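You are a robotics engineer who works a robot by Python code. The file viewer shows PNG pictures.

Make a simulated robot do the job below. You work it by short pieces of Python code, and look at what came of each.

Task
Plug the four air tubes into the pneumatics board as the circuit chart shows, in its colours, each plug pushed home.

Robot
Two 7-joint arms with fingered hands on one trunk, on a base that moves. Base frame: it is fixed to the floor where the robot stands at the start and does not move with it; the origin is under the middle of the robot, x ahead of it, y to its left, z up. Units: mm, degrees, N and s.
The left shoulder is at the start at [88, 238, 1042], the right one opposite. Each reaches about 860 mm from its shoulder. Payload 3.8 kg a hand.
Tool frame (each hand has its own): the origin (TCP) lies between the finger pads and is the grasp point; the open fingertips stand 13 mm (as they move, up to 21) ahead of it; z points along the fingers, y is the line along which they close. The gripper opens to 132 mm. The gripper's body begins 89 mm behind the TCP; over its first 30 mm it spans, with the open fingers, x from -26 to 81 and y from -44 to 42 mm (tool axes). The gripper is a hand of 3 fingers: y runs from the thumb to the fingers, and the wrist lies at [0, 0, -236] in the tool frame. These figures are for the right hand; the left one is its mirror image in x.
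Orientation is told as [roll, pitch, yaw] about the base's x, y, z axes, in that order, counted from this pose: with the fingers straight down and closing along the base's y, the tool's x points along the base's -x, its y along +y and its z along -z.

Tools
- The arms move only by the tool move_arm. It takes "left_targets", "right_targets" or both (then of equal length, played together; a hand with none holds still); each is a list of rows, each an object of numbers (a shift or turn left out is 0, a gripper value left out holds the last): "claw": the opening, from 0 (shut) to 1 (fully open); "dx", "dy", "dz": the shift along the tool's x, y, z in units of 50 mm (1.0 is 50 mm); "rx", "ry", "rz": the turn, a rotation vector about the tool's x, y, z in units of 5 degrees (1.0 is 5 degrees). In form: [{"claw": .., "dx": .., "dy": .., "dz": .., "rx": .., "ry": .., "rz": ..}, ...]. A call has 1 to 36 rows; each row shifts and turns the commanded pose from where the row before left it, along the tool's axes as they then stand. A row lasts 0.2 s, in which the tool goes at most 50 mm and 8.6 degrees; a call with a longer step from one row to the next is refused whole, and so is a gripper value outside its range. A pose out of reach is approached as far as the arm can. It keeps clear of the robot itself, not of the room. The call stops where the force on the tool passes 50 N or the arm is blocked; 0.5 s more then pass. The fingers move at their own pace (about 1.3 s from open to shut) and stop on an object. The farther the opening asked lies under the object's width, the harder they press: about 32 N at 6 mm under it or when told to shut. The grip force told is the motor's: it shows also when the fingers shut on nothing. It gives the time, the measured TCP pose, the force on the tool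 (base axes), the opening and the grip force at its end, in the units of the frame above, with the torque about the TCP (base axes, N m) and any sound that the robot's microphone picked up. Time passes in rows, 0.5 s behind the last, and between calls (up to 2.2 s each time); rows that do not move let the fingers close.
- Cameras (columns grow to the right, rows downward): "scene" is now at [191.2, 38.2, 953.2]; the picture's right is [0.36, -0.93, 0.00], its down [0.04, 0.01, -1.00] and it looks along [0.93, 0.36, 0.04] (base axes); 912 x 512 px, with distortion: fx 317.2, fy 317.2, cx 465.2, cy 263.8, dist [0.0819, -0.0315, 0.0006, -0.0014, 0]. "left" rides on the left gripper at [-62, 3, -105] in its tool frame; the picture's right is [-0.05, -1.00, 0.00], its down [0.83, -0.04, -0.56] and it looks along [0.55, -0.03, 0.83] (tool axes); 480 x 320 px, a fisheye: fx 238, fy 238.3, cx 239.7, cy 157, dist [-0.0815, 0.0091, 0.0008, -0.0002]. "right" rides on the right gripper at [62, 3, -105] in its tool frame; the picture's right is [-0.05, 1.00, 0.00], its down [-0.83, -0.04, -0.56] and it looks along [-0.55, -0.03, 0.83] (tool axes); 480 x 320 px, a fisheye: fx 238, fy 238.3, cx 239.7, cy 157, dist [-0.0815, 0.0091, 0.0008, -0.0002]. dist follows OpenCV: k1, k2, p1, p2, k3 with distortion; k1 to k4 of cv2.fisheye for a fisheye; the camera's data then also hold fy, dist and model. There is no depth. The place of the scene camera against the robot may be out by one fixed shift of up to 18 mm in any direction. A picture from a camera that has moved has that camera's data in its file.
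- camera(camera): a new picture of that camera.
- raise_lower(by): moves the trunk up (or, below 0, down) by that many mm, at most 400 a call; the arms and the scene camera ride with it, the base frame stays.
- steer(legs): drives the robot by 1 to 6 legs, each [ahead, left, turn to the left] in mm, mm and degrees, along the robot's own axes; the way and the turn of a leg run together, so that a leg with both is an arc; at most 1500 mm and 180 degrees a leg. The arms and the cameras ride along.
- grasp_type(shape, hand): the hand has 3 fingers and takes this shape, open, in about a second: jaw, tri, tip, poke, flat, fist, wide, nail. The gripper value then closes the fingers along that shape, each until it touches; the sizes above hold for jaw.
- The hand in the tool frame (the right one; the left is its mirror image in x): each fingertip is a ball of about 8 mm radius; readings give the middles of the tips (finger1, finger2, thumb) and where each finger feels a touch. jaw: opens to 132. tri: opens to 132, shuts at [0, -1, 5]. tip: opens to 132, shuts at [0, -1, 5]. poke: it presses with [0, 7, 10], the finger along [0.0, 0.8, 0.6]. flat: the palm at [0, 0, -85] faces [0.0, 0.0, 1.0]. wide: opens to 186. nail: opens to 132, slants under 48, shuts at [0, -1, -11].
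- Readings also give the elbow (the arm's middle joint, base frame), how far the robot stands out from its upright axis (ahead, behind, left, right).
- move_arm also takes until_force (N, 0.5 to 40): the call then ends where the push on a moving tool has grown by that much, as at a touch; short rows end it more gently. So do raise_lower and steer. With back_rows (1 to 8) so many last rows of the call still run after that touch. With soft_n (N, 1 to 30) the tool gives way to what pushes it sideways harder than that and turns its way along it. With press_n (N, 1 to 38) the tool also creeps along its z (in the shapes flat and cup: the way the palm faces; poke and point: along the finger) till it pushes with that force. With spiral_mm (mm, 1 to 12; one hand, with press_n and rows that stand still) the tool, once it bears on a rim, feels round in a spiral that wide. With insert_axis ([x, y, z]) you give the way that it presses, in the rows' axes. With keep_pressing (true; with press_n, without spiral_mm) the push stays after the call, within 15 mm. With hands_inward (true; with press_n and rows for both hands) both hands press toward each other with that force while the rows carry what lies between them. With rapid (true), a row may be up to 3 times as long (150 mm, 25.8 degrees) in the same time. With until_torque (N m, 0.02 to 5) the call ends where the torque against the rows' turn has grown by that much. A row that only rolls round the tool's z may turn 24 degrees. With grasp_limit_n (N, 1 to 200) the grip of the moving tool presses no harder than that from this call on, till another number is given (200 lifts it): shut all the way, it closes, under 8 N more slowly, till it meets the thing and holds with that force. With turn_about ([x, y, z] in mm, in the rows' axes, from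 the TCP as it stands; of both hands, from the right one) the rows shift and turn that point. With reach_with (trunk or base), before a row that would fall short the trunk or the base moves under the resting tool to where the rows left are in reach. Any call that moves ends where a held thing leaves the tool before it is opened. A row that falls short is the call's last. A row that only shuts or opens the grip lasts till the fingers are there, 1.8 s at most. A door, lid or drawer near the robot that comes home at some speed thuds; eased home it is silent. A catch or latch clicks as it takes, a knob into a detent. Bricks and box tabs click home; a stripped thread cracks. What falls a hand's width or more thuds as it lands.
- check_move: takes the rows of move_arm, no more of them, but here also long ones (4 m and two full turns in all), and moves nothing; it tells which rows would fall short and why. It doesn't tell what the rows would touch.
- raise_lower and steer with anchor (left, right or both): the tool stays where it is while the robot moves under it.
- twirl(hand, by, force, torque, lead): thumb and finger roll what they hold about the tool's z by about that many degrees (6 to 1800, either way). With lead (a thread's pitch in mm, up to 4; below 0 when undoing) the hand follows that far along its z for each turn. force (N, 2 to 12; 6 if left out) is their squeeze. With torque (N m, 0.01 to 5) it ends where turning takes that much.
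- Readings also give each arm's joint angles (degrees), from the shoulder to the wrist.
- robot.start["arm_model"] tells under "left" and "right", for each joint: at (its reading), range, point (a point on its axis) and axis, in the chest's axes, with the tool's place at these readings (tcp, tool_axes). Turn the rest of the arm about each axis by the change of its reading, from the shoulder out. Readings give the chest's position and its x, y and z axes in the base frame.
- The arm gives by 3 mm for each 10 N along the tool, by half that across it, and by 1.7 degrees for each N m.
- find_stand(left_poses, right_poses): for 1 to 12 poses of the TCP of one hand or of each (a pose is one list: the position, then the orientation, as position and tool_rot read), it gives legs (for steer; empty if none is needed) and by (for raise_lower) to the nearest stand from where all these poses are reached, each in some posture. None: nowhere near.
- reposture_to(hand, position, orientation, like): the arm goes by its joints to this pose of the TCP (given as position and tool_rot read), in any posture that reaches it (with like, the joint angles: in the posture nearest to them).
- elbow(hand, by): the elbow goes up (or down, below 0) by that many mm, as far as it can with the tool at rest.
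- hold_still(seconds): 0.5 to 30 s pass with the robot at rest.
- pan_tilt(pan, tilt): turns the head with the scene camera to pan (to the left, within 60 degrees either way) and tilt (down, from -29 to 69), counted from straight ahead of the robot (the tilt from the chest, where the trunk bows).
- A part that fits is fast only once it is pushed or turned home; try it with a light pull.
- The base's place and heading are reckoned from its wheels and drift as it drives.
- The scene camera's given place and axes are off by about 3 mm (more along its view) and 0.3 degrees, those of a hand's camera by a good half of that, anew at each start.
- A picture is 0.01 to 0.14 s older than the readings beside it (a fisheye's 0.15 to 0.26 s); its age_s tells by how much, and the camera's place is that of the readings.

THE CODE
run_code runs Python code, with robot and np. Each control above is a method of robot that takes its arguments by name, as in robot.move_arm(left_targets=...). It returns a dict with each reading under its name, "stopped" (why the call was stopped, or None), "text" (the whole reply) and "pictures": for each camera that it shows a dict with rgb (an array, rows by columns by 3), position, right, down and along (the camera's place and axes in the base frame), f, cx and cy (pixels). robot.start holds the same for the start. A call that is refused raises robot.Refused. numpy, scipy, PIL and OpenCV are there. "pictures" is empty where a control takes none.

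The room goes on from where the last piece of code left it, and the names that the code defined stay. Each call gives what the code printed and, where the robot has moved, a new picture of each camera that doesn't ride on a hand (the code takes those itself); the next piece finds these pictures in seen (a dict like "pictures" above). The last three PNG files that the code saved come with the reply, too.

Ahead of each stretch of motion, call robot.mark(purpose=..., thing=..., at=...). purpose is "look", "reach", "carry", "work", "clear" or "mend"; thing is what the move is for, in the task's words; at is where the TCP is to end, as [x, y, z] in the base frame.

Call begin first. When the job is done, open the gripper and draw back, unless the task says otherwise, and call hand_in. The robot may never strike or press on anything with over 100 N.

Request:
begin()

```text
The code runs in /workdir/runs/start0.
time: 0.0
left_position: [330.5, 351.3, 1044.9]
left_tool_rot: [0.0, -0.1, 0.0]
left_wrist_force: [-0.8, -0.3, -0.1]
left_moment: [-0.03, 0.02, 0.01]
left_opening: 132.0
left_finger_force: 0.0
left_shape: jaw
left_fingertips: [[-11.5, 74.3, 5.2], [11.8, 73.6, 5.5], [0.0, -74.2, 4.3]]
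left_joint angles: [75.2, 119.4, -12.2, 120.8, -50.3, 105.0, -46.8]
left_elbow: [106.5, 526.5, 1186.6]
right_position: [304.1, 2.4, 1079.9]
right_tool_rot: [0.0, -0.1, -0.1]
right_wrist_force: [-0.5, 0.6, -0.2]
right_moment: [0.02, -0.03, -0.03]
right_opening: 131.9
right_finger_force: 0.1
right_shape: jaw
right_fingertips: [[13.0, 74.2, 4.6], [-11.7, 73.3, 5.0], [0.4, -74.6, 4.7]]
right_joint angles: [134.2, 36.1, -43.8, 109.7, 121.6, -115.2, 25.8]
right_elbow: [396.2, -245.0, 1173.3]
trunk travel left (down, up): [-350.0, 132.0]
robot x, y, heading: [3.6, 2.4, -0.1]
stands out: [469.0, 280.0, 606.0, 317.0]
chest position: [46.7, 0.1, 1049.5]
chest axes: [[0.874, 0.0, -0.4859], [0.0, 1.0, 0.0], [0.4859, 0.0, 0.874]]
head pan, tilt: [20.9, -2.2]
at 0 s; pictures: scene
```

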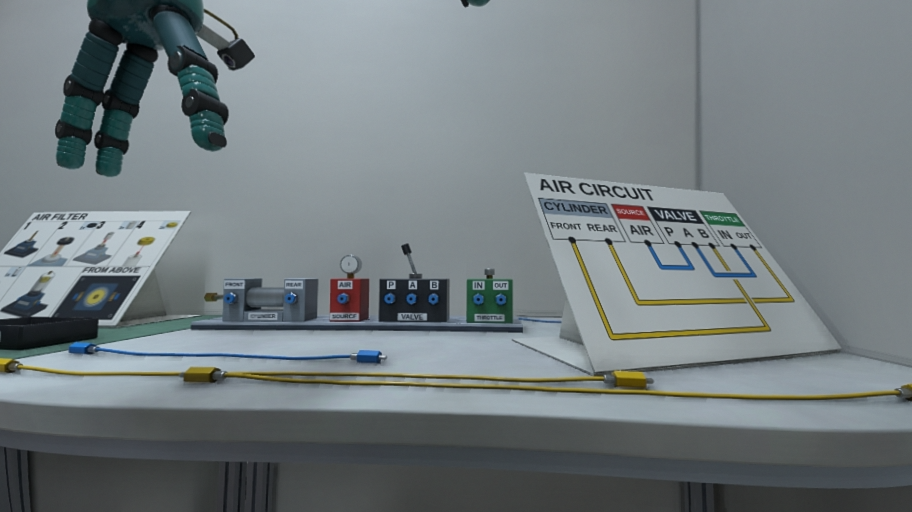

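```python
import numpy as np, cv2, json
from PIL import Image
print(robot.start.keys())
print(robot.start['arm_model'])
def save(p,name,scale=1,crop=None):
    im=p['rgb']
    if crop: im=im[crop[1]:crop[3],crop[0]:crop[2]]
    if scale!=1: im=cv2.resize(im,None,fx=scale,fy=scale,interpolation=cv2.INTER_CUBIC)
    Image.fromarray(im).save(name)
r=robot.camera(camera='scene'); print(r['text']); S0=r['pictures']['scene']
print({k:v for k,v in S0.items() if k!='rgb'})
save(S0,'chart.png',4,(510,160,860,380))
L0=robot.camera(camera='left')['pictures']['left']; R0=robot.camera(camera='right')['pictures']['right']
print({k:v for k,v in L0.items() if k!='rgb'})
save(L0,'l.png',2); save(R0,'r.png',2)
```

```text
dict_keys(['stopped', 'text', 'time', 'left_position', 'left_tool_rot', 'left_wrist_force', 'left_moment', 'left_opening', 'left_finger_force', 'left_shape', 'left_fingertips', 'left_joint angles', 'left_elbow', 'right_position', 'right_tool_rot', 'right_wrist_force', 'right_moment', 'right_opening', 'right_finger_force', 'right_shape', 'right_fingertips', 'right_joint angles', 'right_elbow', 'trunk travel left (down, up)', 'robot x, y, heading', 'stands out', 'chest position', 'chest axes', 'head pan, tilt', 'pictures', 'arm_model'])
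{'left': {'at': [75.24, 119.37, -12.22, 120.83, -50.32, 104.99, -46.83], 'range': [[-66.0, 170.0], [-23.0, 147.0], [-147.0, 147.0], [2.0, 144.0], [-164.0, 164.0], [-115.0, 115.0], [-172.0, 172.0]], 'point': [[20.0, 173.9, 0.0], [39.7, 238.4, 14.5], [20.0, 327.2, 47.4], [-12.8, 527.8, 149.8], [35.5, 484.9, 225.8], [134.7, 351.3, 340.9], [161.5, 351.3, 292.9]], 'axis': [[0.0, -0.9553, -0.2955], [0.2549, -0.2858, 0.9238], [0.2041, -0.9179, -0.3403], [0.8699, 0.3295, -0.3672], [-0.4903, 0.6602, -0.569], [0.5976, 0.7298, 0.3319], [-0.486, 0.0005, 0.874]], 'slides': [False, False, False, False, False, False, False], 'tcp': [249.6, 351.2, 134.4], 'tool_axes': [[-0.874, -0.0007, -0.486], [-0.0003, 1.0, -0.0007], [0.486, -0.0005, -0.874]]}, 'right': {'at': [134.15, 36.15, -43.77, 109.72, 121.57, -115.17, 25.75], 'range': [[-66.0, 170.0], [-23.0, 147.0], [-147.0, 147.0], [2.0, 144.0], [-164.0, 164.0], [-115.0, 115.0], [-172.0, 172.0]], 'point': [[20.0, -173.9, 0.0], [34.6, -232.7, 33.1], [100.3, -243.9, 103.2], [243.3, -245.6, 280.3], [206.4, -163.0, 322.1], [94.9, 2.0, 358.5], [121.7, 2.0, 310.5]], 'axis': [[0.0, -0.9553, 0.2955], [0.6966, -0.212, -0.6854], [0.6786, -0.1157, 0.7254], [-0.6502, -0.554, 0.5199], [-0.5506, 0.8151, 0.18], [0.7864, 0.4343, 0.4393], [0.4875, 0.0004, -0.8731]], 'slides': [False, False, False, False, False, False, False], 'tcp': [210.1, 2.1, 152.2], 'tool_axes': [[-0.8731, 0.0003, -0.4875], [0.0, 1.0, 0.0005], [0.4875, 0.0004, -0.8731]]}}
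taken
{'position': array([191.2,  38.2, 953.2]), 'right': array([ 0.3567, -0.9342,  0.    ]), 'down': array([ 0.0366,  0.014 , -0.9992]), 'along': array([0.9335, 0.3564, 0.0391]), 'f': 317.2, 'cx': 465.2, 'cy': 263.8, 'fy': 317.2, 'dist': array([ 0.0819, -0.0315,  0.0006, -0.0014,  0.    ]), 'model': 'radial', 'age_s': 0.025}
{'position': array([ 390.3,  354.9, 1148.8]), 'right': array([ 5.120e-02, -9.987e-01,  6.000e-04]), 'down': array([-0.8309, -0.0423,  0.5549]), 'along': array([-0.5541, -0.0288, -0.832 ]), 'f': 238.0, 'cx': 239.7, 'cy': 157.0, 'fy': 238.3, 'dist': array([-0.0815,  0.0091,  0.0008, -0.0002]), 'model': 'fisheye', 'age_s': 0.24}
at 0 s; pictures: chart.png, l.png, r.png
```

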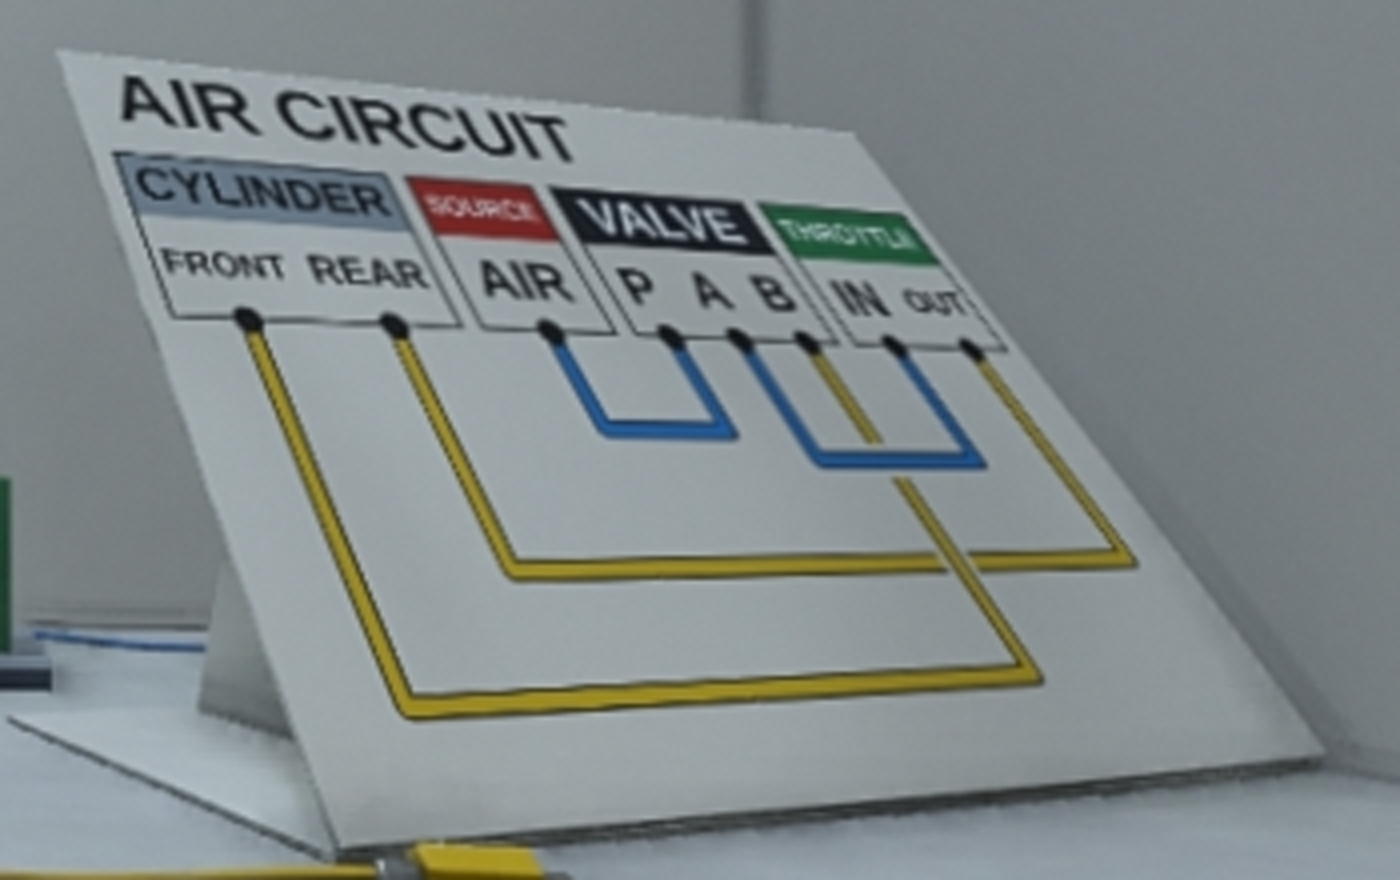

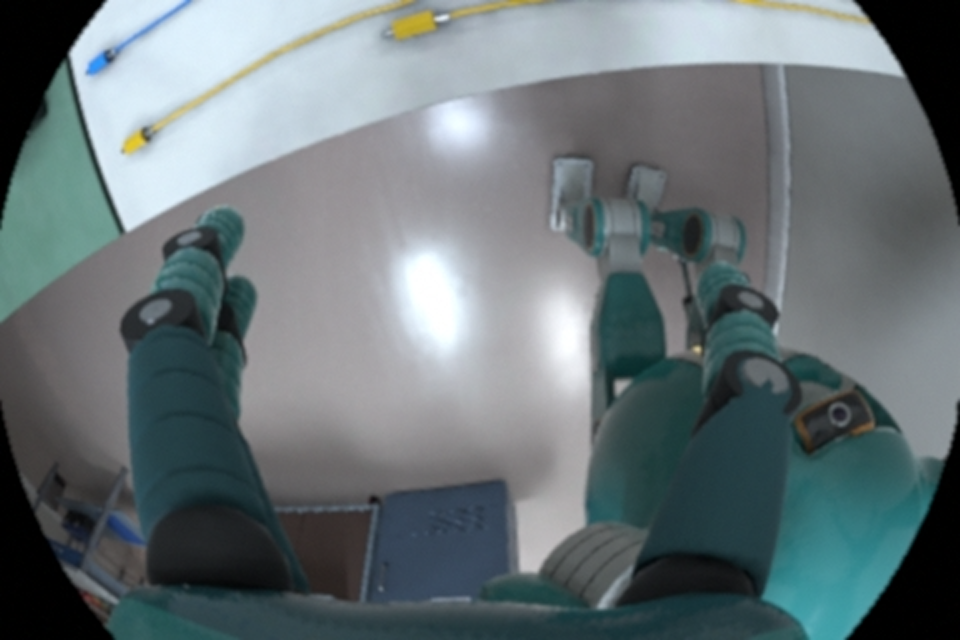

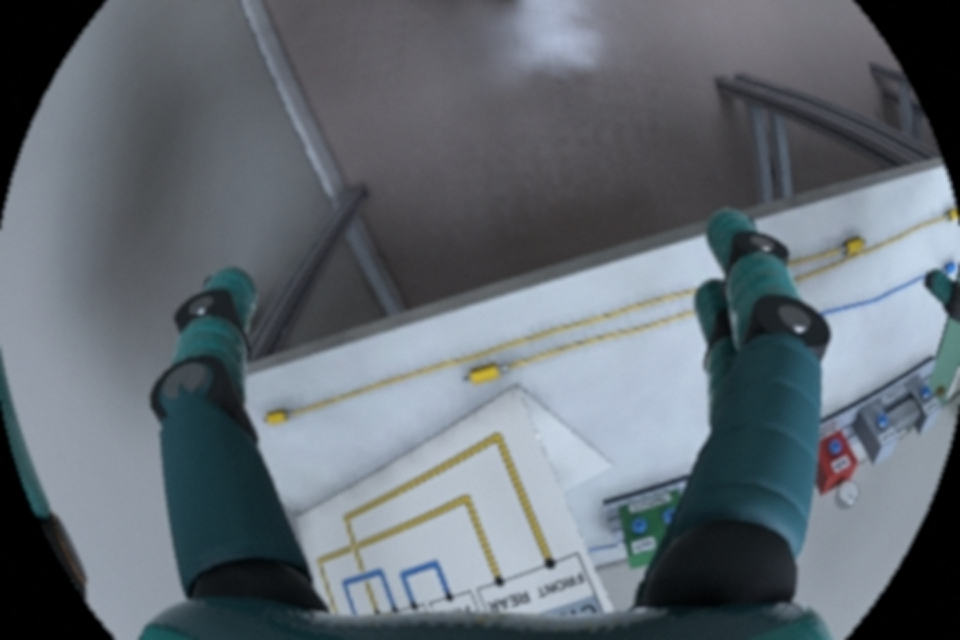

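```python
def ray(p,u,v):
    K=np.array([[p['f'],0,p['cx']],[0,p.get('fy',p['f']),p['cy']],[0,0,1.]])
    pt=np.array([[[u,v]]],float)
    if p['model']=='fisheye':
        x,y=(u-p['cx'])/p['f'],(v-p['cy'])/p['fy']; td=np.hypot(x,y); k=p['dist']; t=td
        for _ in range(30):
            f=t*(1+k[0]*t**2+k[1]*t**4+k[2]*t**6+k[3]*t**8)-td
            df=1+3*k[0]*t**2+5*k[1]*t**4+7*k[2]*t**6+9*k[3]*t**8; t-=f/df
        s=np.sin(t)/max(td,1e-9); d=np.array([x*s,y*s,np.cos(t)])
    else:
        n=cv2.undistortPointsIter(pt,K,np.array(p['dist'],float),None,None,(3,100,1e-9))[0,0]; d=np.array([n[0],n[1],1.])
    w=d[0]*p['right']+d[1]*p['down']+d[2]*p['along']; return np.array(p['position'],float),w/np.linalg.norm(w)
def proj(p,X):
    X=np.atleast_2d(np.array(X,float))-p['position']
    c=np.stack([X@p['right'],X@p['down'],X@p['along']],1); k=p['dist']
    if p['model']=='fisheye':
        r=np.hypot(c[:,0],c[:,1]); t=np.arctan2(r,c[:,2]); td=t*(1+k[0]*t**2+k[1]*t**4+k[2]*t**6+k[3]*t**8)
        x=c[:,0]/np.maximum(r,1e-9)*td; y=c[:,1]/np.maximum(r,1e-9)*td
    else:
        a=c[:,0]/c[:,2]; b=c[:,1]/c[:,2]; r2=a*a+b*b; f=1+k[0]*r2+k[1]*r2**2+k[4]*r2**3
        x=a*f+2*k[2]*a*b+k[3]*(r2+2*a*a); y=b*f+k[2]*(r2+2*b*b)+2*k[3]*a*b
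    return np.stack([x*p['f']+p['cx'],y*p['fy']+p['cy']],1).squeeze()
def onz(p,u,v,z):
    o,d=ray(p,u,v); return o+d*(z-o[2])/d[2]
def tri(obs):
    A=np.zeros((3,3));b=np.zeros(3);rs=[]
    for p,u,v in obs:
        o,d=ray(p,u,v); M=np.eye(3)-np.outer(d,d); A+=M;b+=M@o; rs.append((o,d))
    X=np.linalg.solve(A,b)
    return X,[round(float(np.linalg.norm(np.cross(X-o,d))),1) for o,d in rs]
np.set_printoptions(precision=1,suppress=True)
print(tri([(S0,200,375),(L0,206,12),(R0,427,122)]))
print(tri([(S0,630,380),(R0,242,187)]))
print(tri([(S0,82,348),(L0,50,32),(R0,474,134)]))
print(tri([(S0,3,366),(L0,67,71),(R0,476,107)]))
print('ports',tri([(S0,343,299),(R0,418,223)]),tri([(S0,502,299),(R0,319,262)]),tri([(S0,231,298),(R0,462,196)]))
save(S0,'a.png',4,(180,230,570,400))
save(S0,'b.png',4,(0,290,300,420))
save(S0,'c.png',4,(580,310,912,430))
```

```text
(array([401.4, 392.9, 854.9]), [4.1, 2.9, 5.3])
(array([528.6,  -0.5, 857.6]), [5.1, 5.1])
(array([420.9, 652.6, 860.4]), [2.1, 3.2, 4.5])
(array([343.8, 618.5, 857.5]), [3.2, 2.7, 4.8])
ports (array([659. , 453.4, 912.1]), [0.5, 0.5]) (array([738.3, 173.9, 912.7]), [3.9, 3.9]) (array([596. , 642.1, 914.7]), [1.1, 1.1])
at 0 s; pictures: a.png, b.png, c.png
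```

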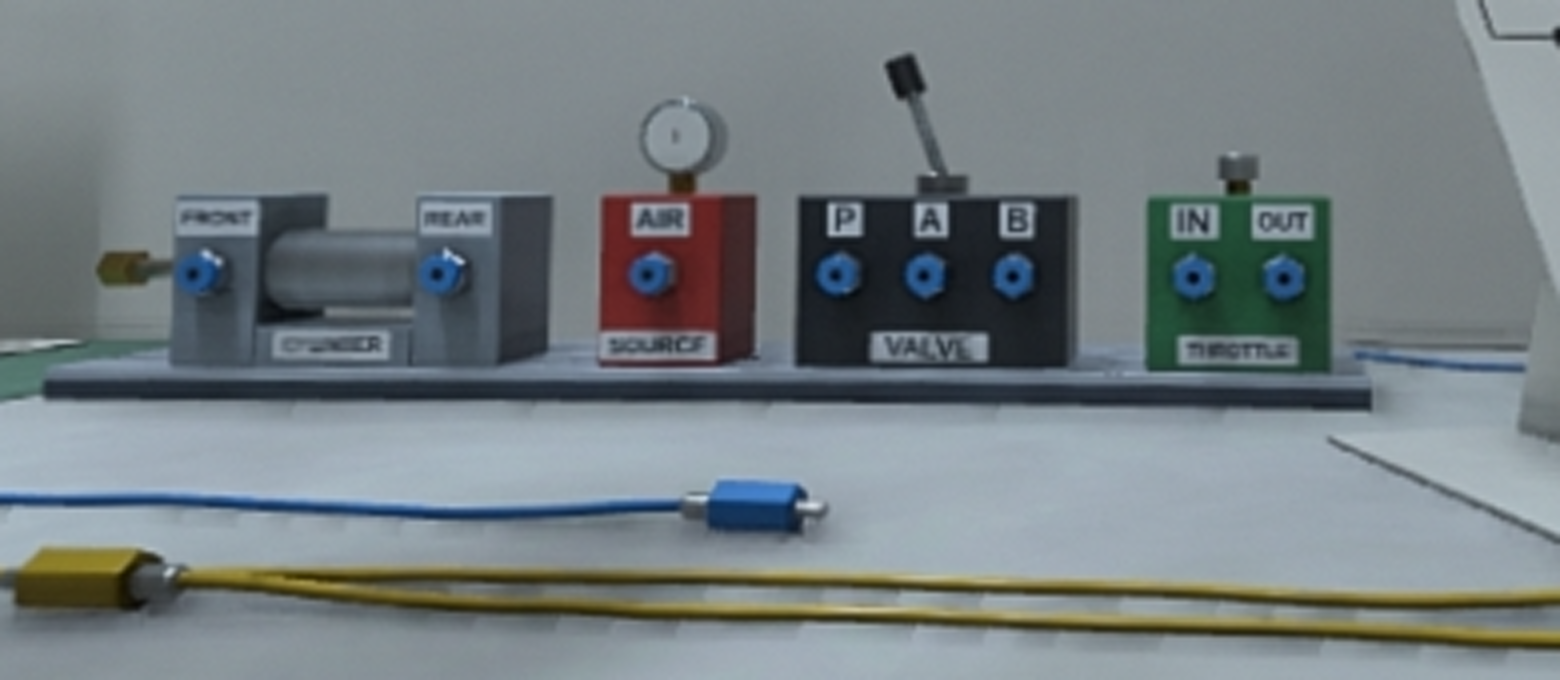

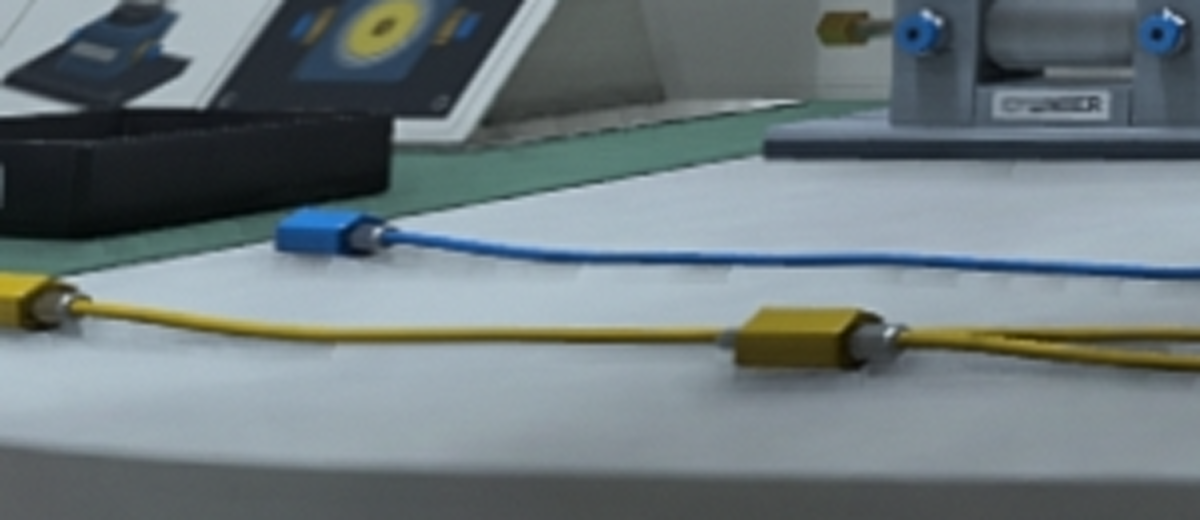

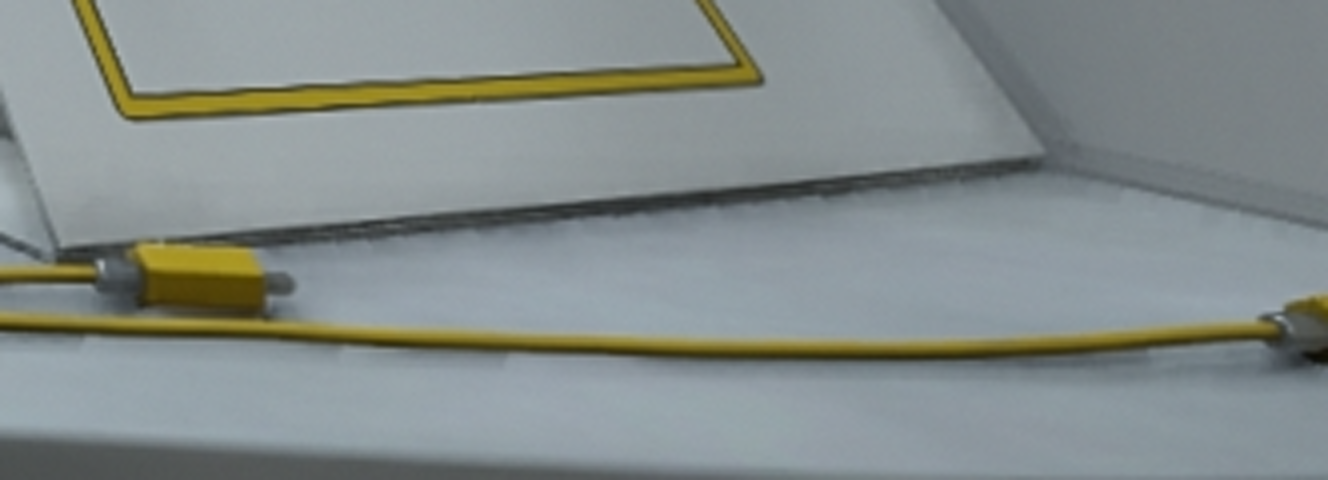

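```python
def brief(r,keys=None):
    for k,v in r.items():
        if k in('pictures','text','arm_model'): continue
        if keys and not any(s in k for s in keys): continue
        print(k,':',v)
robot.mark(purpose='look',thing='air tubes and pneumatics board',at=[330,351,1175])
r=robot.raise_lower(by=130); print(r['text'])
r=robot.pan_tilt(pan=21,tilt=18); print(r['text'])
S1=robot.camera(camera='scene')['pictures']['scene']
print({k:v for k,v in S1.items() if k!='rgb'})
save(S1,'a.png',2)
```

```text
time: 2.8
left_position: [330.8, 351.0, 1173.8]
left_tool_rot: [-0.2, 0.1, -0.1]
left_wrist_force: [-0.2, -0.3, -0.4]
left_moment: [-0.04, 0.03, 0.02]
left_opening: 132.0
left_finger_force: 0.0
left_shape: jaw
left_fingertips: [[-11.5, 74.3, 5.2], [11.8, 73.6, 5.5], [0.0, -74.2, 4.3]]
left_joint angles: [76.9, 92.5, -31.6, 112.8, -64.0, 115.3, -41.4]
left_elbow: [139.2, 532.9, 1271.7]
right_position: [305.9, 1.4, 1210.2]
right_tool_rot: [0.3, -0.1, 0.2]
right_wrist_force: [1.1, 0.0, 0.3]
right_moment: [0.0, -0.02, -0.01]
right_opening: 131.9
right_finger_force: 0.1
right_shape: jaw
right_fingertips: [[13.0, 74.2, 4.6], [-11.7, 73.3, 5.0], [0.4, -74.6, 4.7]]
right_joint angles: [110.5, 33.5, -45.9, 101.7, 114.3, -114.8, 11.4]
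right_elbow: [328.1, -264.3, 1306.2]
trunk travel left (down, up): [-480.0, 2.0]
robot x, y, heading: [3.6, 2.4, -0.1]
stands out: [418.0, 280.0, 599.0, 326.0]
chest position: [-16.1, 0.4, 1182.6]
chest axes: [[0.9914, 0.0, -0.1305], [0.0, 1.0, 0.0], [0.1305, 0.0, 0.9914]]
head pan, tilt: [20.9, -0.1]
time: 4.0
left_position: [329.7, 351.6, 1175.2]
left_tool_rot: [-0.2, 0.1, 0.0]
left_wrist_force: [-0.2, -0.5, 0.1]
left_moment: [-0.04, -0.01, 0.01]
left_opening: 132.0
left_finger_force: 0.0
left_shape: jaw
left_fingertips: [[-11.5, 74.3, 5.2], [11.8, 73.6, 5.5], [0.0, -74.2, 4.3]]
left_joint angles: [76.9, 92.5, -31.6, 112.8, -63.9, 115.4, -41.4]
left_elbow: [137.1, 534.5, 1270.1]
right_position: [305.5, 1.4, 1210.7]
right_tool_rot: [0.4, -0.1, 0.1]
right_wrist_force: [-1.1, -0.5, -0.2]
right_moment: [-0.01, -0.02, 0.02]
right_opening: 131.9
right_finger_force: 0.0
right_shape: jaw
right_fingertips: [[13.0, 74.2, 4.6], [-11.7, 73.3, 5.0], [0.4, -74.6, 4.7]]
right_joint angles: [110.5, 33.5, -45.8, 101.7, 114.3, -114.8, 11.5]
right_elbow: [328.1, -264.3, 1306.2]
trunk travel left (down, up): [-480.0, 2.0]
robot x, y, heading: [3.6, 2.4, -0.1]
stands out: [418.0, 280.0, 599.0, 326.0]
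chest position: [-16.3, 0.4, 1182.7]
chest axes: [[0.9915, 0.0, -0.1303], [0.0, 1.0, 0.0], [0.1303, 0.0, 0.9915]]
head pan, tilt: [21.1, 18.0]
{'position': array([ 211.2,   39.8, 1079.7]), 'right': array([ 0.4, -0.9,  0. ]), 'down': array([-0.3, -0.1, -1. ]), 'along': array([ 0.9,  0.3, -0.3]), 'f': 317.2, 'cx': 465.2, 'cy': 263.8, 'fy': 317.2, 'dist': array([ 0.1, -0. ,  0. , -0. ,  0. ]), 'model': 'radial', 'age_s': 0.037}
at 4 s; pictures: scene, a.png
```

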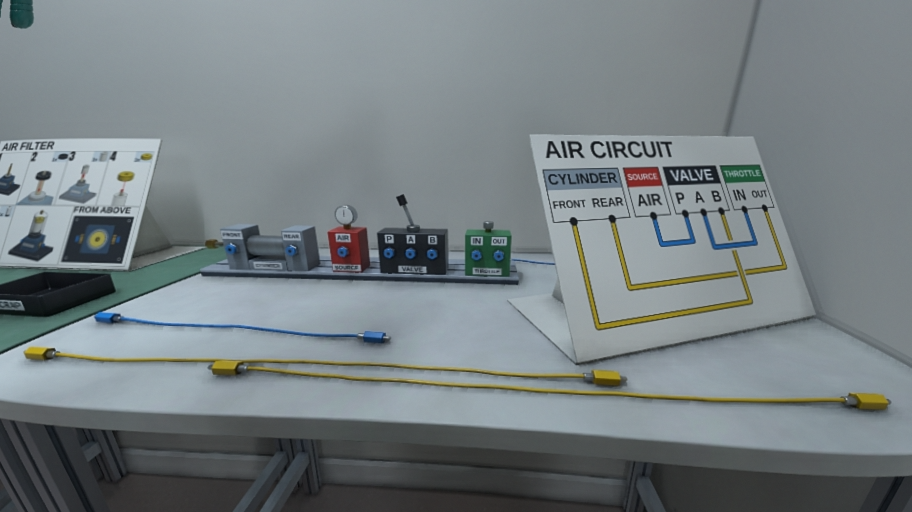

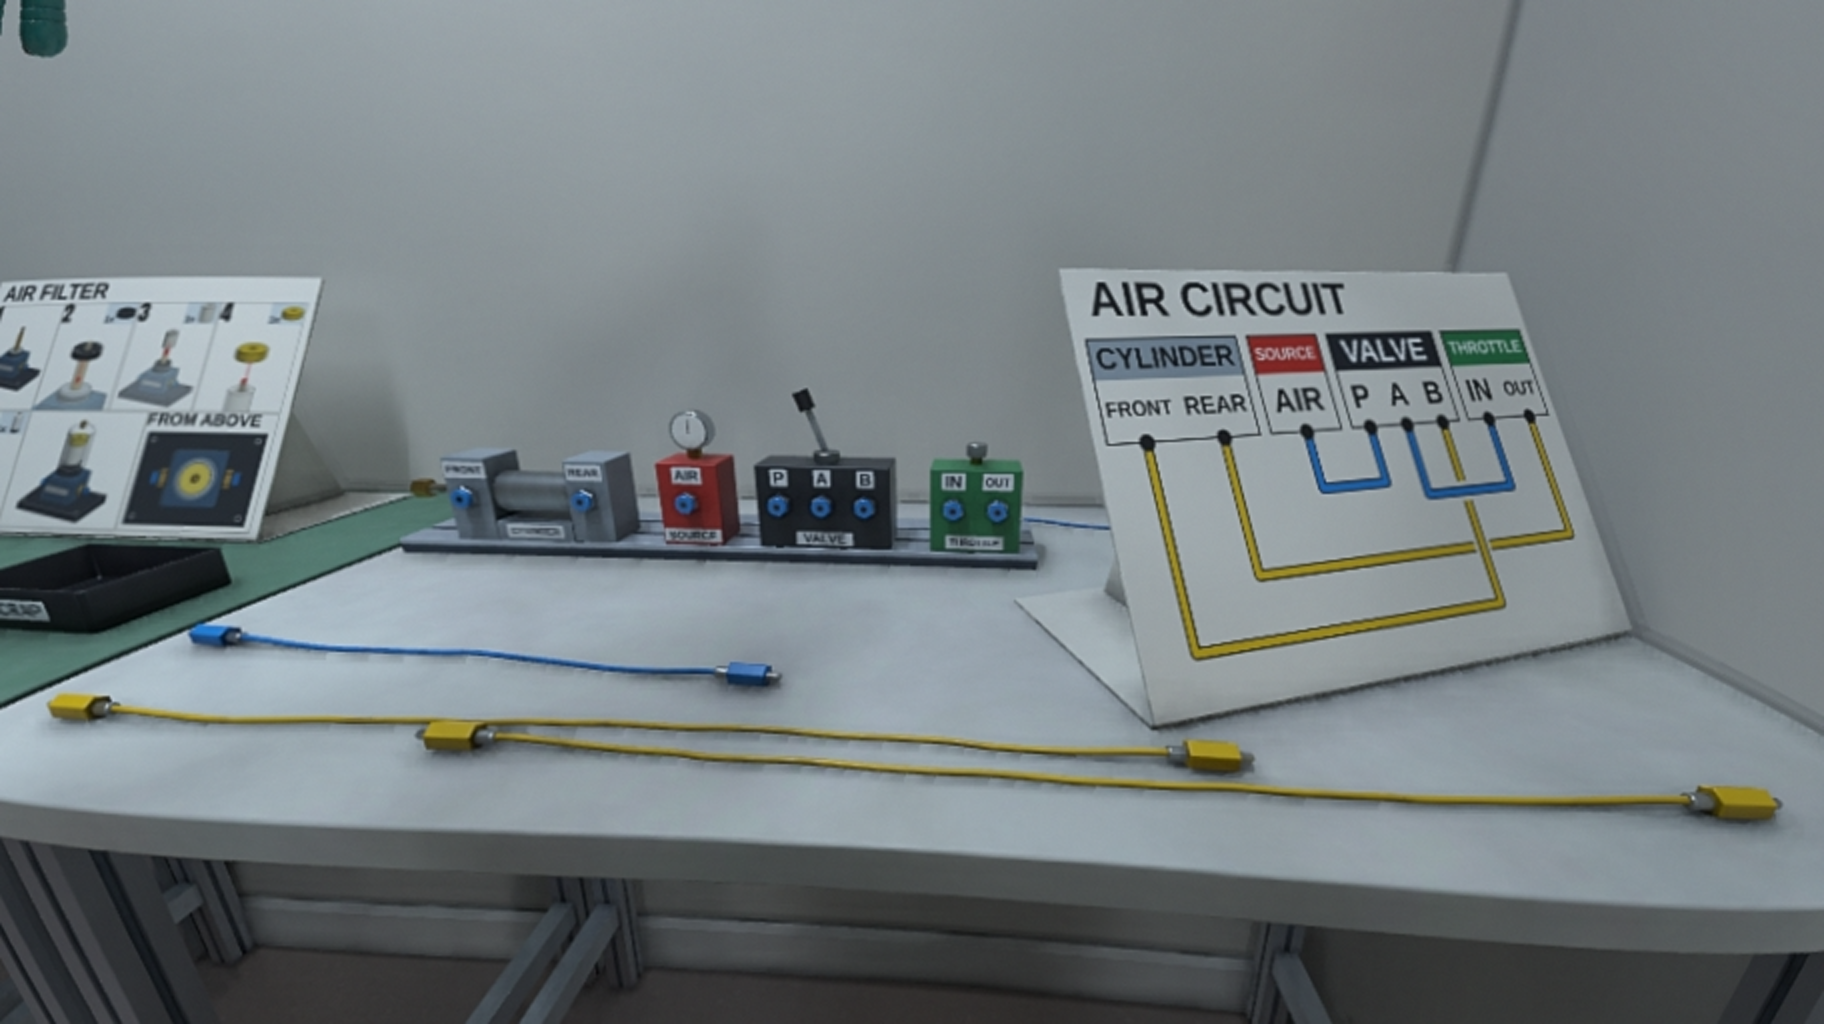

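```python
L1=robot.camera(camera='left')['pictures']['left']; R1=robot.camera(camera='right')['pictures']['right']
save(L1,'l.png',3); save(R1,'r.png',3)
save(S1,'a.png',4,(180,180,580,300))
```

```text
at 4 s; pictures: l.png, r.png, a.png
```

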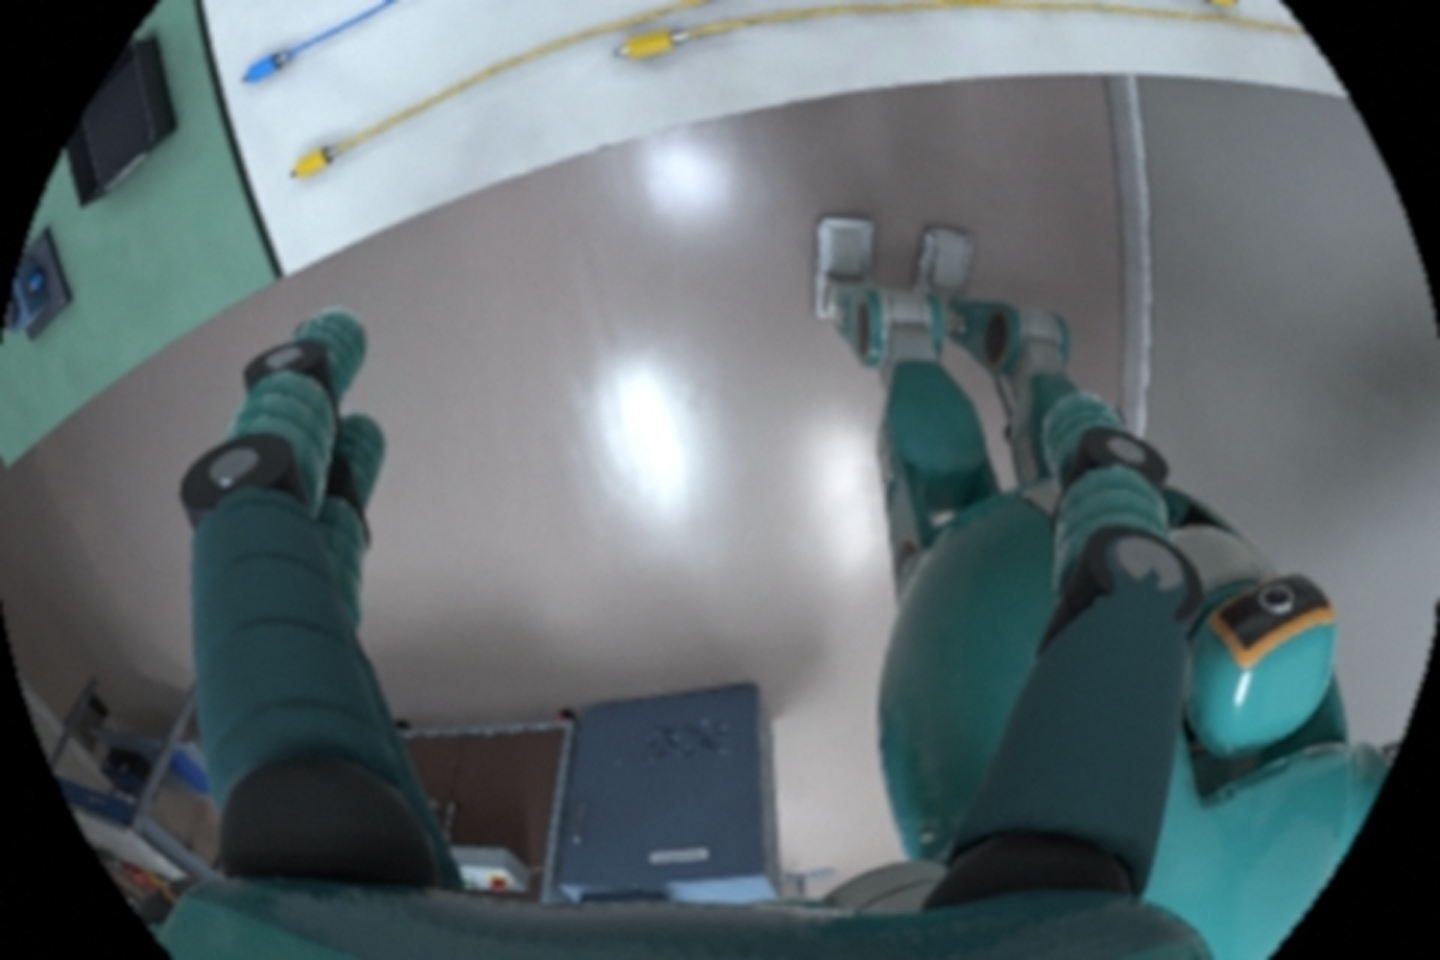

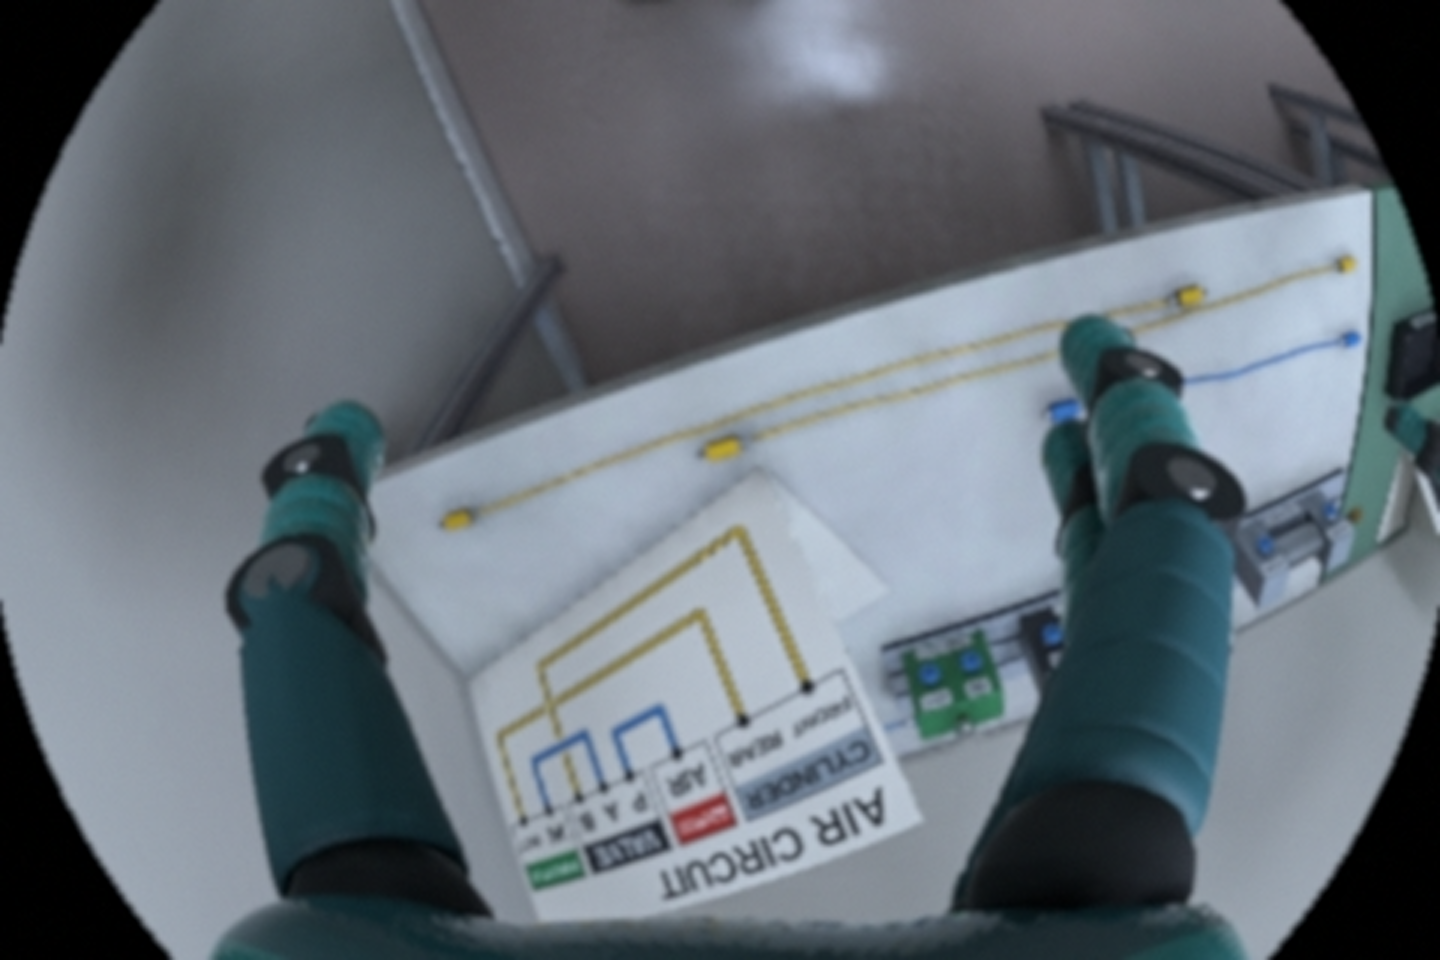

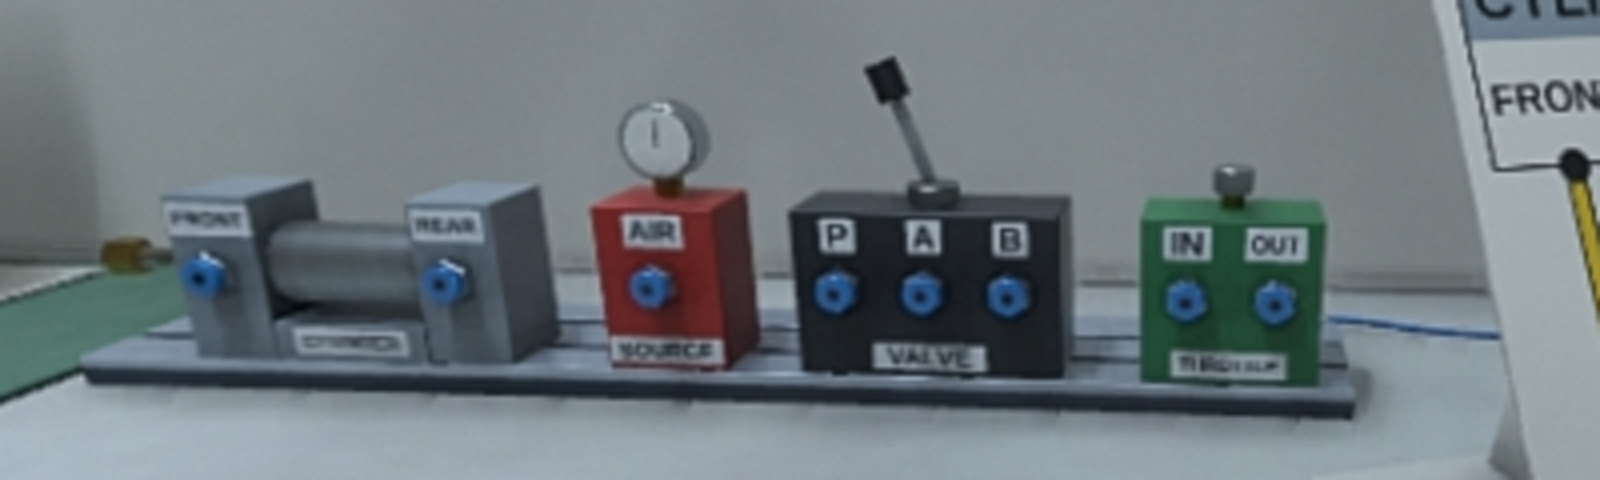

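```python
p0={'FRONT':(180+196/4,230+274/4),'REAR':(180+438/4,230+274/4),'AIR':(180+648/4,230+275/4),'P':(180+836/4,230+275/4),'A':(180+924/4,230+275/4),'B':(180+1012/4,230+276/4),'IN':(180+1193/4,230+277/4),'OUT':(180+1284/4,230+278/4)}
p1={'FRONT':(180+199/4,180+278/4),'REAR':(180+441/4,180+284/4),'AIR':(180+649/4,180+288/4),'P':(180+835/4,180+293/4),'A':(180+921/4,180+296/4),'B':(180+1008/4,180+298/4),'IN':(180+1185/4,180+302/4),'OUT':(180+1274/4,180+305/4)}
f=lambda a:(a[0]-0.375,a[1]-0.375)
P={}
for k in p0:
    X,e=tri([(S0,*f(p0[k])),(S1,*f(p1[k]))]); P[k]=X; print(k,X,e)
A=np.array(list(P.values())); c=A.mean(0); u,s,vt=np.linalg.svd(A[:,:2]-c[:2]); print(vt[0],np.degrees(np.arctan2(vt[0][1],vt[0][0])))
for n,a,b in [('Y1L',(200,375),(225,368)),('Y2R',(630,380),(606,378)),('B1L',(82,348),(105,317.5)),('B1R',(369,357),(374.5,337)),('Y2L',(3,366),(38,353.5))]:
    print(n,tri([(S0,*a),(S1,*b)]))
for n,b in [('Y1R',(868,401))]: print(n,onz(S1,*b,858))
for n,b in [('edge',(0,400)),('edge',(300,418)),('edge',(600,440)),('edge',(880,455)),('chart fl',(577,362)),('chart fr',(815,317)),('chart bl',(508,300)),('wall',(912,366)),('backwall',(530,252)),('backwall',(330,249)),('plate fl',(202,276)),('plate fr',(518,284)),('blue2',(513,260)),('blue2',(554,263)),('mat',(0,354)),('mat',(200,272))]:
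    print(n,onz(S1,*b,850))
print('chart top l',tri([(S0,525,173),(S1,530,134)]),'top r',tri([(S0,723,193),(S1,753,136)]))
print('lever',tri([(S0,406,249),(S1,401.5,200)]),'gauge',tri([(S0,349,264),(S1,344,215)]),'knob',tri([(S0,489.5,271.5),(S1,488.3,225)]))
```

```text
FRONT [613.4 676.3 913. ] [0.0, 0.0]
REAR [646.9 566.5 912.6] [0.5, 0.5]
AIR [679.4 474.6 911.5] [0.6, 0.6]
P [703.9 387.6 911.6] [0.7, 0.7]
A [713.6 346.4 911.8] [0.5, 0.5]
B [726.9 307.4 911.4] [0.5, 0.5]
IN [751.2 226.7 911.3] [0.1, 0.1]
OUT [761.7 186.4 911.2] [0.1, 0.1]
[ 0.3 -1. ] -73.14264524687118
Y1L (array([407.6, 400.8, 856.5]), [0.2, 0.2])
Y2R (array([540.1,   3.7, 855. ]), [0.3, 0.3])
B1L (array([429.3, 674. , 859.2]), [0.6, 0.6])
B1R (array([517.7, 287.3, 855.7]), [0.2, 0.2])
Y2L (array([349.9, 633.6, 857.1]), [0.5, 0.5])
Y1R [ 592.5 -225.1  858. ]
edge [295.6 568.4 850. ]
edge [384.6 270.6 850. ]
edge [457.5  11.  850. ]
edge [ 524.8 -200.5  850. ]
chart fl [565.8  33.8 850. ]
chart fr [ 820.  -288.1  850. ]
chart bl [708.3 152.1 850. ]
wall [ 701.4 -326.5  850. ]
backwall [1026.4  171.   850. ]
backwall [860.4 680.  850. ]
plate fl [605.7 761.9 850. ]
plate fr [788.7 151.9 850. ]
blue2 [940.5 196.6 850. ]
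blue2 [951.7 101.8 850. ]
mat [333.3 697.2 850. ]
mat [620.3 791.6 850. ]
chart top l (array([ 678.5,  125.9, 1112.2]), [0.3, 0.3]) top r (array([ 944.5, -198.4, 1112.2]), [0.2, 0.2])
lever (array([ 741. ,  374.2, 1007.5]), [0.3, 0.3]) gauge (array([704. , 480.6, 977.7]), [0.4, 0.4]) knob (array([788.3, 215.1, 962.4]), [0.1, 0.1])
at 4 s; pictures: none, as the robot has not moved
```

```python
from scipy.spatial.transform import Rotation as Rot
from scipy.optimize import least_squares
AM=robot.start['arm_model']
R_0=np.diag([-1.,1,-1])
def rpy2R(rpy): return Rot.from_euler('xyz',rpy,degrees=True).as_matrix()@R_0
def R2rpy(R): return Rot.from_matrix(R@R_0.T).as_euler('xyz',degrees=True)
def fk(hand,q,cp,cA):
    m=AM[hand]; R=np.eye(3); t=np.zeros(3); pts=[]
    for i in range(7):
        a=np.array(m['axis'][i]);a=a/np.linalg.norm(a); p=np.array(m['point'][i]); pts.append(R@p+t)
        Ri=Rot.from_rotvec(a*np.radians(q[i]-m['at'][i])).as_matrix()
        t=R@(p-Ri@p)+t; R=R@Ri
    C=np.array(cA).T; cp=np.array(cp)
    return cp+C@(R@np.array(m['tcp'])+t), C@R@np.array(m['tool_axes']).T, np.array([cp+C@p for p in pts])
st=r
for h in('left','right'):
    p,R,pts=fk(h,st[h+'_joint angles'],st['chest position'],st['chest axes']); print(p,R2rpy(R),st[h+'_position'],st[h+'_tool_rot']); print(pts)
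    print(np.linalg.norm(pts[3]-pts[1]),np.linalg.norm(pts[5]-pts[3]),np.linalg.norm(pts[5]-p))
# body outline rays from the left camera, cut with y=0 plane and y=100
for uv in [(885,640),(900,580),(940,530),(1000,497),(1050,482),(1200,505),(1260,550),(1275,600),(845,225),(945,235),(900,300)]:
    o,d=ray(L1,uv[0]/3,uv[1]/3); print(uv,[ (o+d*(y-o[1])/d[1]).round(0) for y in (0,100)], (o+d*(850-o[2])/d[2]).round(0),(o+d*(0-o[2])/d[2]).round(0))
print(tri([(L0,840/2,414/2)]+[(L0,840/2+.01,414/2)]) if 0 else '')
for Lp,uv,Sp in((L0,(840/2,414/2),S0),(L1,(1275/3,600/3),S1)):
    print(proj(Lp,Sp['position']),uv)
```

```text
[ 330.3  351.9 1175.2] [-0.2  0.1 -0. ] [329.7, 351.6, 1175.2] [-0.2, 0.1, 0.0]
[[   3.5  174.3 1180.1]
 [  25.2  238.6 1192.4]
 [  51.8  329.7 1211.4]
 [ 136.4  532.  1272.1]
 [ 209.7  489.4 1324.7]
 [ 330.8  352.6 1411.5]
 [ 330.8  352.4 1356.6]]
323.7538615313404 299.0495759098126 236.31987054146398
[ 304.3    2.6 1210.4] [ 0.3 -0.2  0. ] [305.5, 1.4, 1210.7] [0.4, -0.1, 0.1]
[[   3.5 -173.5 1180.1]
 [  25.9 -234.4 1203.7]
 [ 117.2 -250.7 1231.1]
 [ 330.5 -263.1 1309.7]
 [ 340.5 -178.3 1361.1]
 [ 303.4    1.4 1446.7]
 [ 303.6    1.6 1391.7]]
323.7828327283159 299.072744871397 236.29124058950694
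(885, 640) [array([-548.,    0.,  410.]), array([-284.,  100.,  655.])] [-73. 180. 850.] [-991. -167.    0.]
(900, 580) [array([-409.,    0.,  397.]), array([-184.,  100.,  645.])] [  1. 182. 850.] [-768. -159.    0.]
(940, 530) [array([-218.,    0.,  499.]), array([-47., 100., 719.])] [ 56. 160. 850.] [-607. -227.    0.]
(1000, 497) [array([-54.,   0., 644.]), array([ 71., 100., 823.])] [ 90. 115. 850.] [-504. -360.    0.]
(1050, 482) [array([ 33.,   0., 740.]), array([134., 100., 892.])] [106.  72. 850.] [-456. -486.    0.]
(1200, 505) [array([162.,   0., 956.]), array([ 227.,  100., 1047.])] [  88. -116.  850.] [ -511. -1049.     0.]
(1260, 550) [array([ 181.,    0., 1031.]), array([ 240.,  100., 1101.])] [  29. -257.  850.] [ -685. -1468.     0.]
(1275, 600) [array([ 168.,   -0., 1064.]), array([ 231.,  100., 1125.])] [ -53. -353.  850.] [ -930. -1754.     0.]
(845, 225) [array([ -31.,    0., -536.]), array([ 88., 100., -25.])] [291. 271. 850.] [ 94. 105.   0.]
(945, 235) [array([159.,   0., 266.]), array([224., 100., 552.])] [292. 205. 850.] [ 98. -93.   0.]
(900, 300) [array([-22.,   0.,  74.]), array([ 94., 100., 413.])] [244. 229. 850.] [-47. -22.   0.]

[424.  199.4] (420.0, 207.0)
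[427.3 188.2] (425.0, 200.0)
at 4 s; pictures: none, as the robot has not moved
```

```python
TH=np.radians(17.0)
def Rz(a): return Rot.from_euler('z',a,degrees=True).as_matrix()
RT=Rz(17.0)
toT=lambda X: np.array(X)@RT
frT=lambda X: np.array(X)@RT.T
for n,p,uv in [('cab',L1,(752/3,687/3)),('cab',L1,(578/3,707/3)),('cart',L1,(403/3,722/3)),('shelf',L1,(95/3,682/3)),('wallfoot',L1,(1115/3,300/3)),('leg',R1,(1047/3,117/3)),('leg2',R1,(1277/3,95/3)),('legR',R1,(553/3,262/3))]:
    X=onz(p,*uv,0); print(n,X,toT(X))
for uv in [(950,285),(700,345),(450,440),(1300,195)]:
    X=onz(R1,uv[0]/3,uv[1]/3,850); print(toT(X))
for uv in [(600,147),(900,88),(285,275)]:
    X=onz(L1,uv[0]/3,uv[1]/3,850); print('L',toT(X))
print('corner',toT(tri([(S0,525,173),(S1,530,134),(R1,921/3,820/3)])[0]),tri([(S1,530,134),(R1,921/3,820/3)]))
for k in P: print(k,toT(P[k]))
```

```text
cab [-1194.9   179.      0. ] [-1090.3   520.5     0. ]
cab [-1335.2   690.1     0. ] [-1075.1  1050.3     0. ]
cart [-1550.4  1340.9     0. ] [-1090.6  1735.6     0. ]
shelf [-1970.5  3550.6     0. ] [-846.3 3971.6    0. ]
wallfoot [  21.2 -520.6    0. ] [-131.9 -504.1    0. ]
leg [324.3 652.9   0. ] [501.1 529.6   0. ]
leg2 [ 120.8 1348.9    0. ] [ 509.9 1254.6    0. ]
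legR [ 619.2 -331.7    0. ] [ 495.1 -498.2    0. ]
[435.6  38.9 850. ]
[ 423.3 -146.4  850. ]
[ 426.1 -364.6  850. ]
[428.3 419.2 850. ]
L [443.3 307.2 850. ]
L [440.2 121.9 850. ]
L [443.8 561.1 850. ]
corner [ 671.7  -78.2 1109. ] (array([ 660.8,  119.9, 1110.5]), [3.1, 3.1])
FRONT [784.3 467.5 913. ]
REAR [784.2 352.6 912.6]
AIR [788.5 255.2 911.5]
P [786.5 164.9 911.6]
A [783.7 122.6 911.8]
B [785.   81.4 911.4]
IN [784.6  -2.8 911.3]
OUT [782.9 -44.4 911.2]
at 4 s; pictures: none, as the robot has not moved
```

```python
def leg_to(st,xy,hd):
    x,y,h=st['robot x, y, heading']; d=Rz(h)[:2,:2].T@(np.array(xy)-[x,y]); th=np.radians(hd-h)
    if abs(th)>1e-6:
        V=np.array([[np.sin(th),-(1-np.cos(th))],[1-np.cos(th),np.sin(th)]])/th; d=np.linalg.solve(V,d)
    return [float(d[0]),float(d[1]),float(hd-h)]
tgt=frT([250,300,0])[:2]; lg=leg_to(st,tgt,32); print(tgt,lg)
robot.mark(purpose='reach',thing='blue air tubes',at=[float(v) for v in np.r_[tgt+Rz(32)[:2,:2]@[302,0],1210]])
st=robot.steer(legs=[lg]); print(st['text'])
st=robot.pan_tilt(pan=-20,tilt=25)
def cam(c): return robot.camera(camera=c)['pictures'][c]
S2=cam('scene');L2=cam('left');R2=cam('right')
save(S2,'a.png',2); save(L2,'l.png',3); save(R2,'r.png',3)
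```

```text
[151.4 360. ] [243.51188484457822, 307.21465957646666, 32.1]
time: 7.1
left_position: [244.7, 836.4, 1174.3]
left_tool_rot: [-0.2, 0.1, 32.0]
left_wrist_force: [0.4, 0.5, -0.9]
left_moment: [-0.04, -0.03, 0.02]
left_opening: 132.0
left_finger_force: 0.2
left_shape: jaw
left_fingertips: [[-11.5, 74.3, 5.2], [11.8, 73.6, 5.5], [0.0, -74.2, 4.3]]
left_joint angles: [76.9, 92.6, -31.5, 112.8, -63.9, 115.3, -41.4]
left_elbow: [-11.8, 882.3, 1271.4]
right_position: [408.4, 525.6, 1210.5]
right_tool_rot: [0.0, 0.0, 32.1]
right_wrist_force: [-0.2, 0.2, 0.0]
right_moment: [-0.03, 0.02, -0.01]
right_opening: 131.9
right_finger_force: 0.0
right_shape: jaw
right_fingertips: [[13.0, 74.2, 4.6], [-11.7, 73.3, 5.0], [0.4, -74.6, 4.7]]
right_joint angles: [110.6, 33.5, -45.9, 101.6, 114.4, -114.9, 11.5]
right_elbow: [567.7, 315.0, 1307.4]
trunk travel left (down, up): [-480.0, 2.0]
robot x, y, heading: [152.2, 356.3, 32.1]
stands out: [419.0, 280.0, 600.0, 325.0]
chest position: [137.3, 354.9, 1182.3]
chest axes: [[0.8406, 0.5256, -0.131], [-0.5303, 0.8478, -0.001], [0.1106, 0.0704, 0.9914]]
head pan, tilt: [21.1, 18.0]
at 9 s; pictures: scene, a.png, l.png, r.png
```

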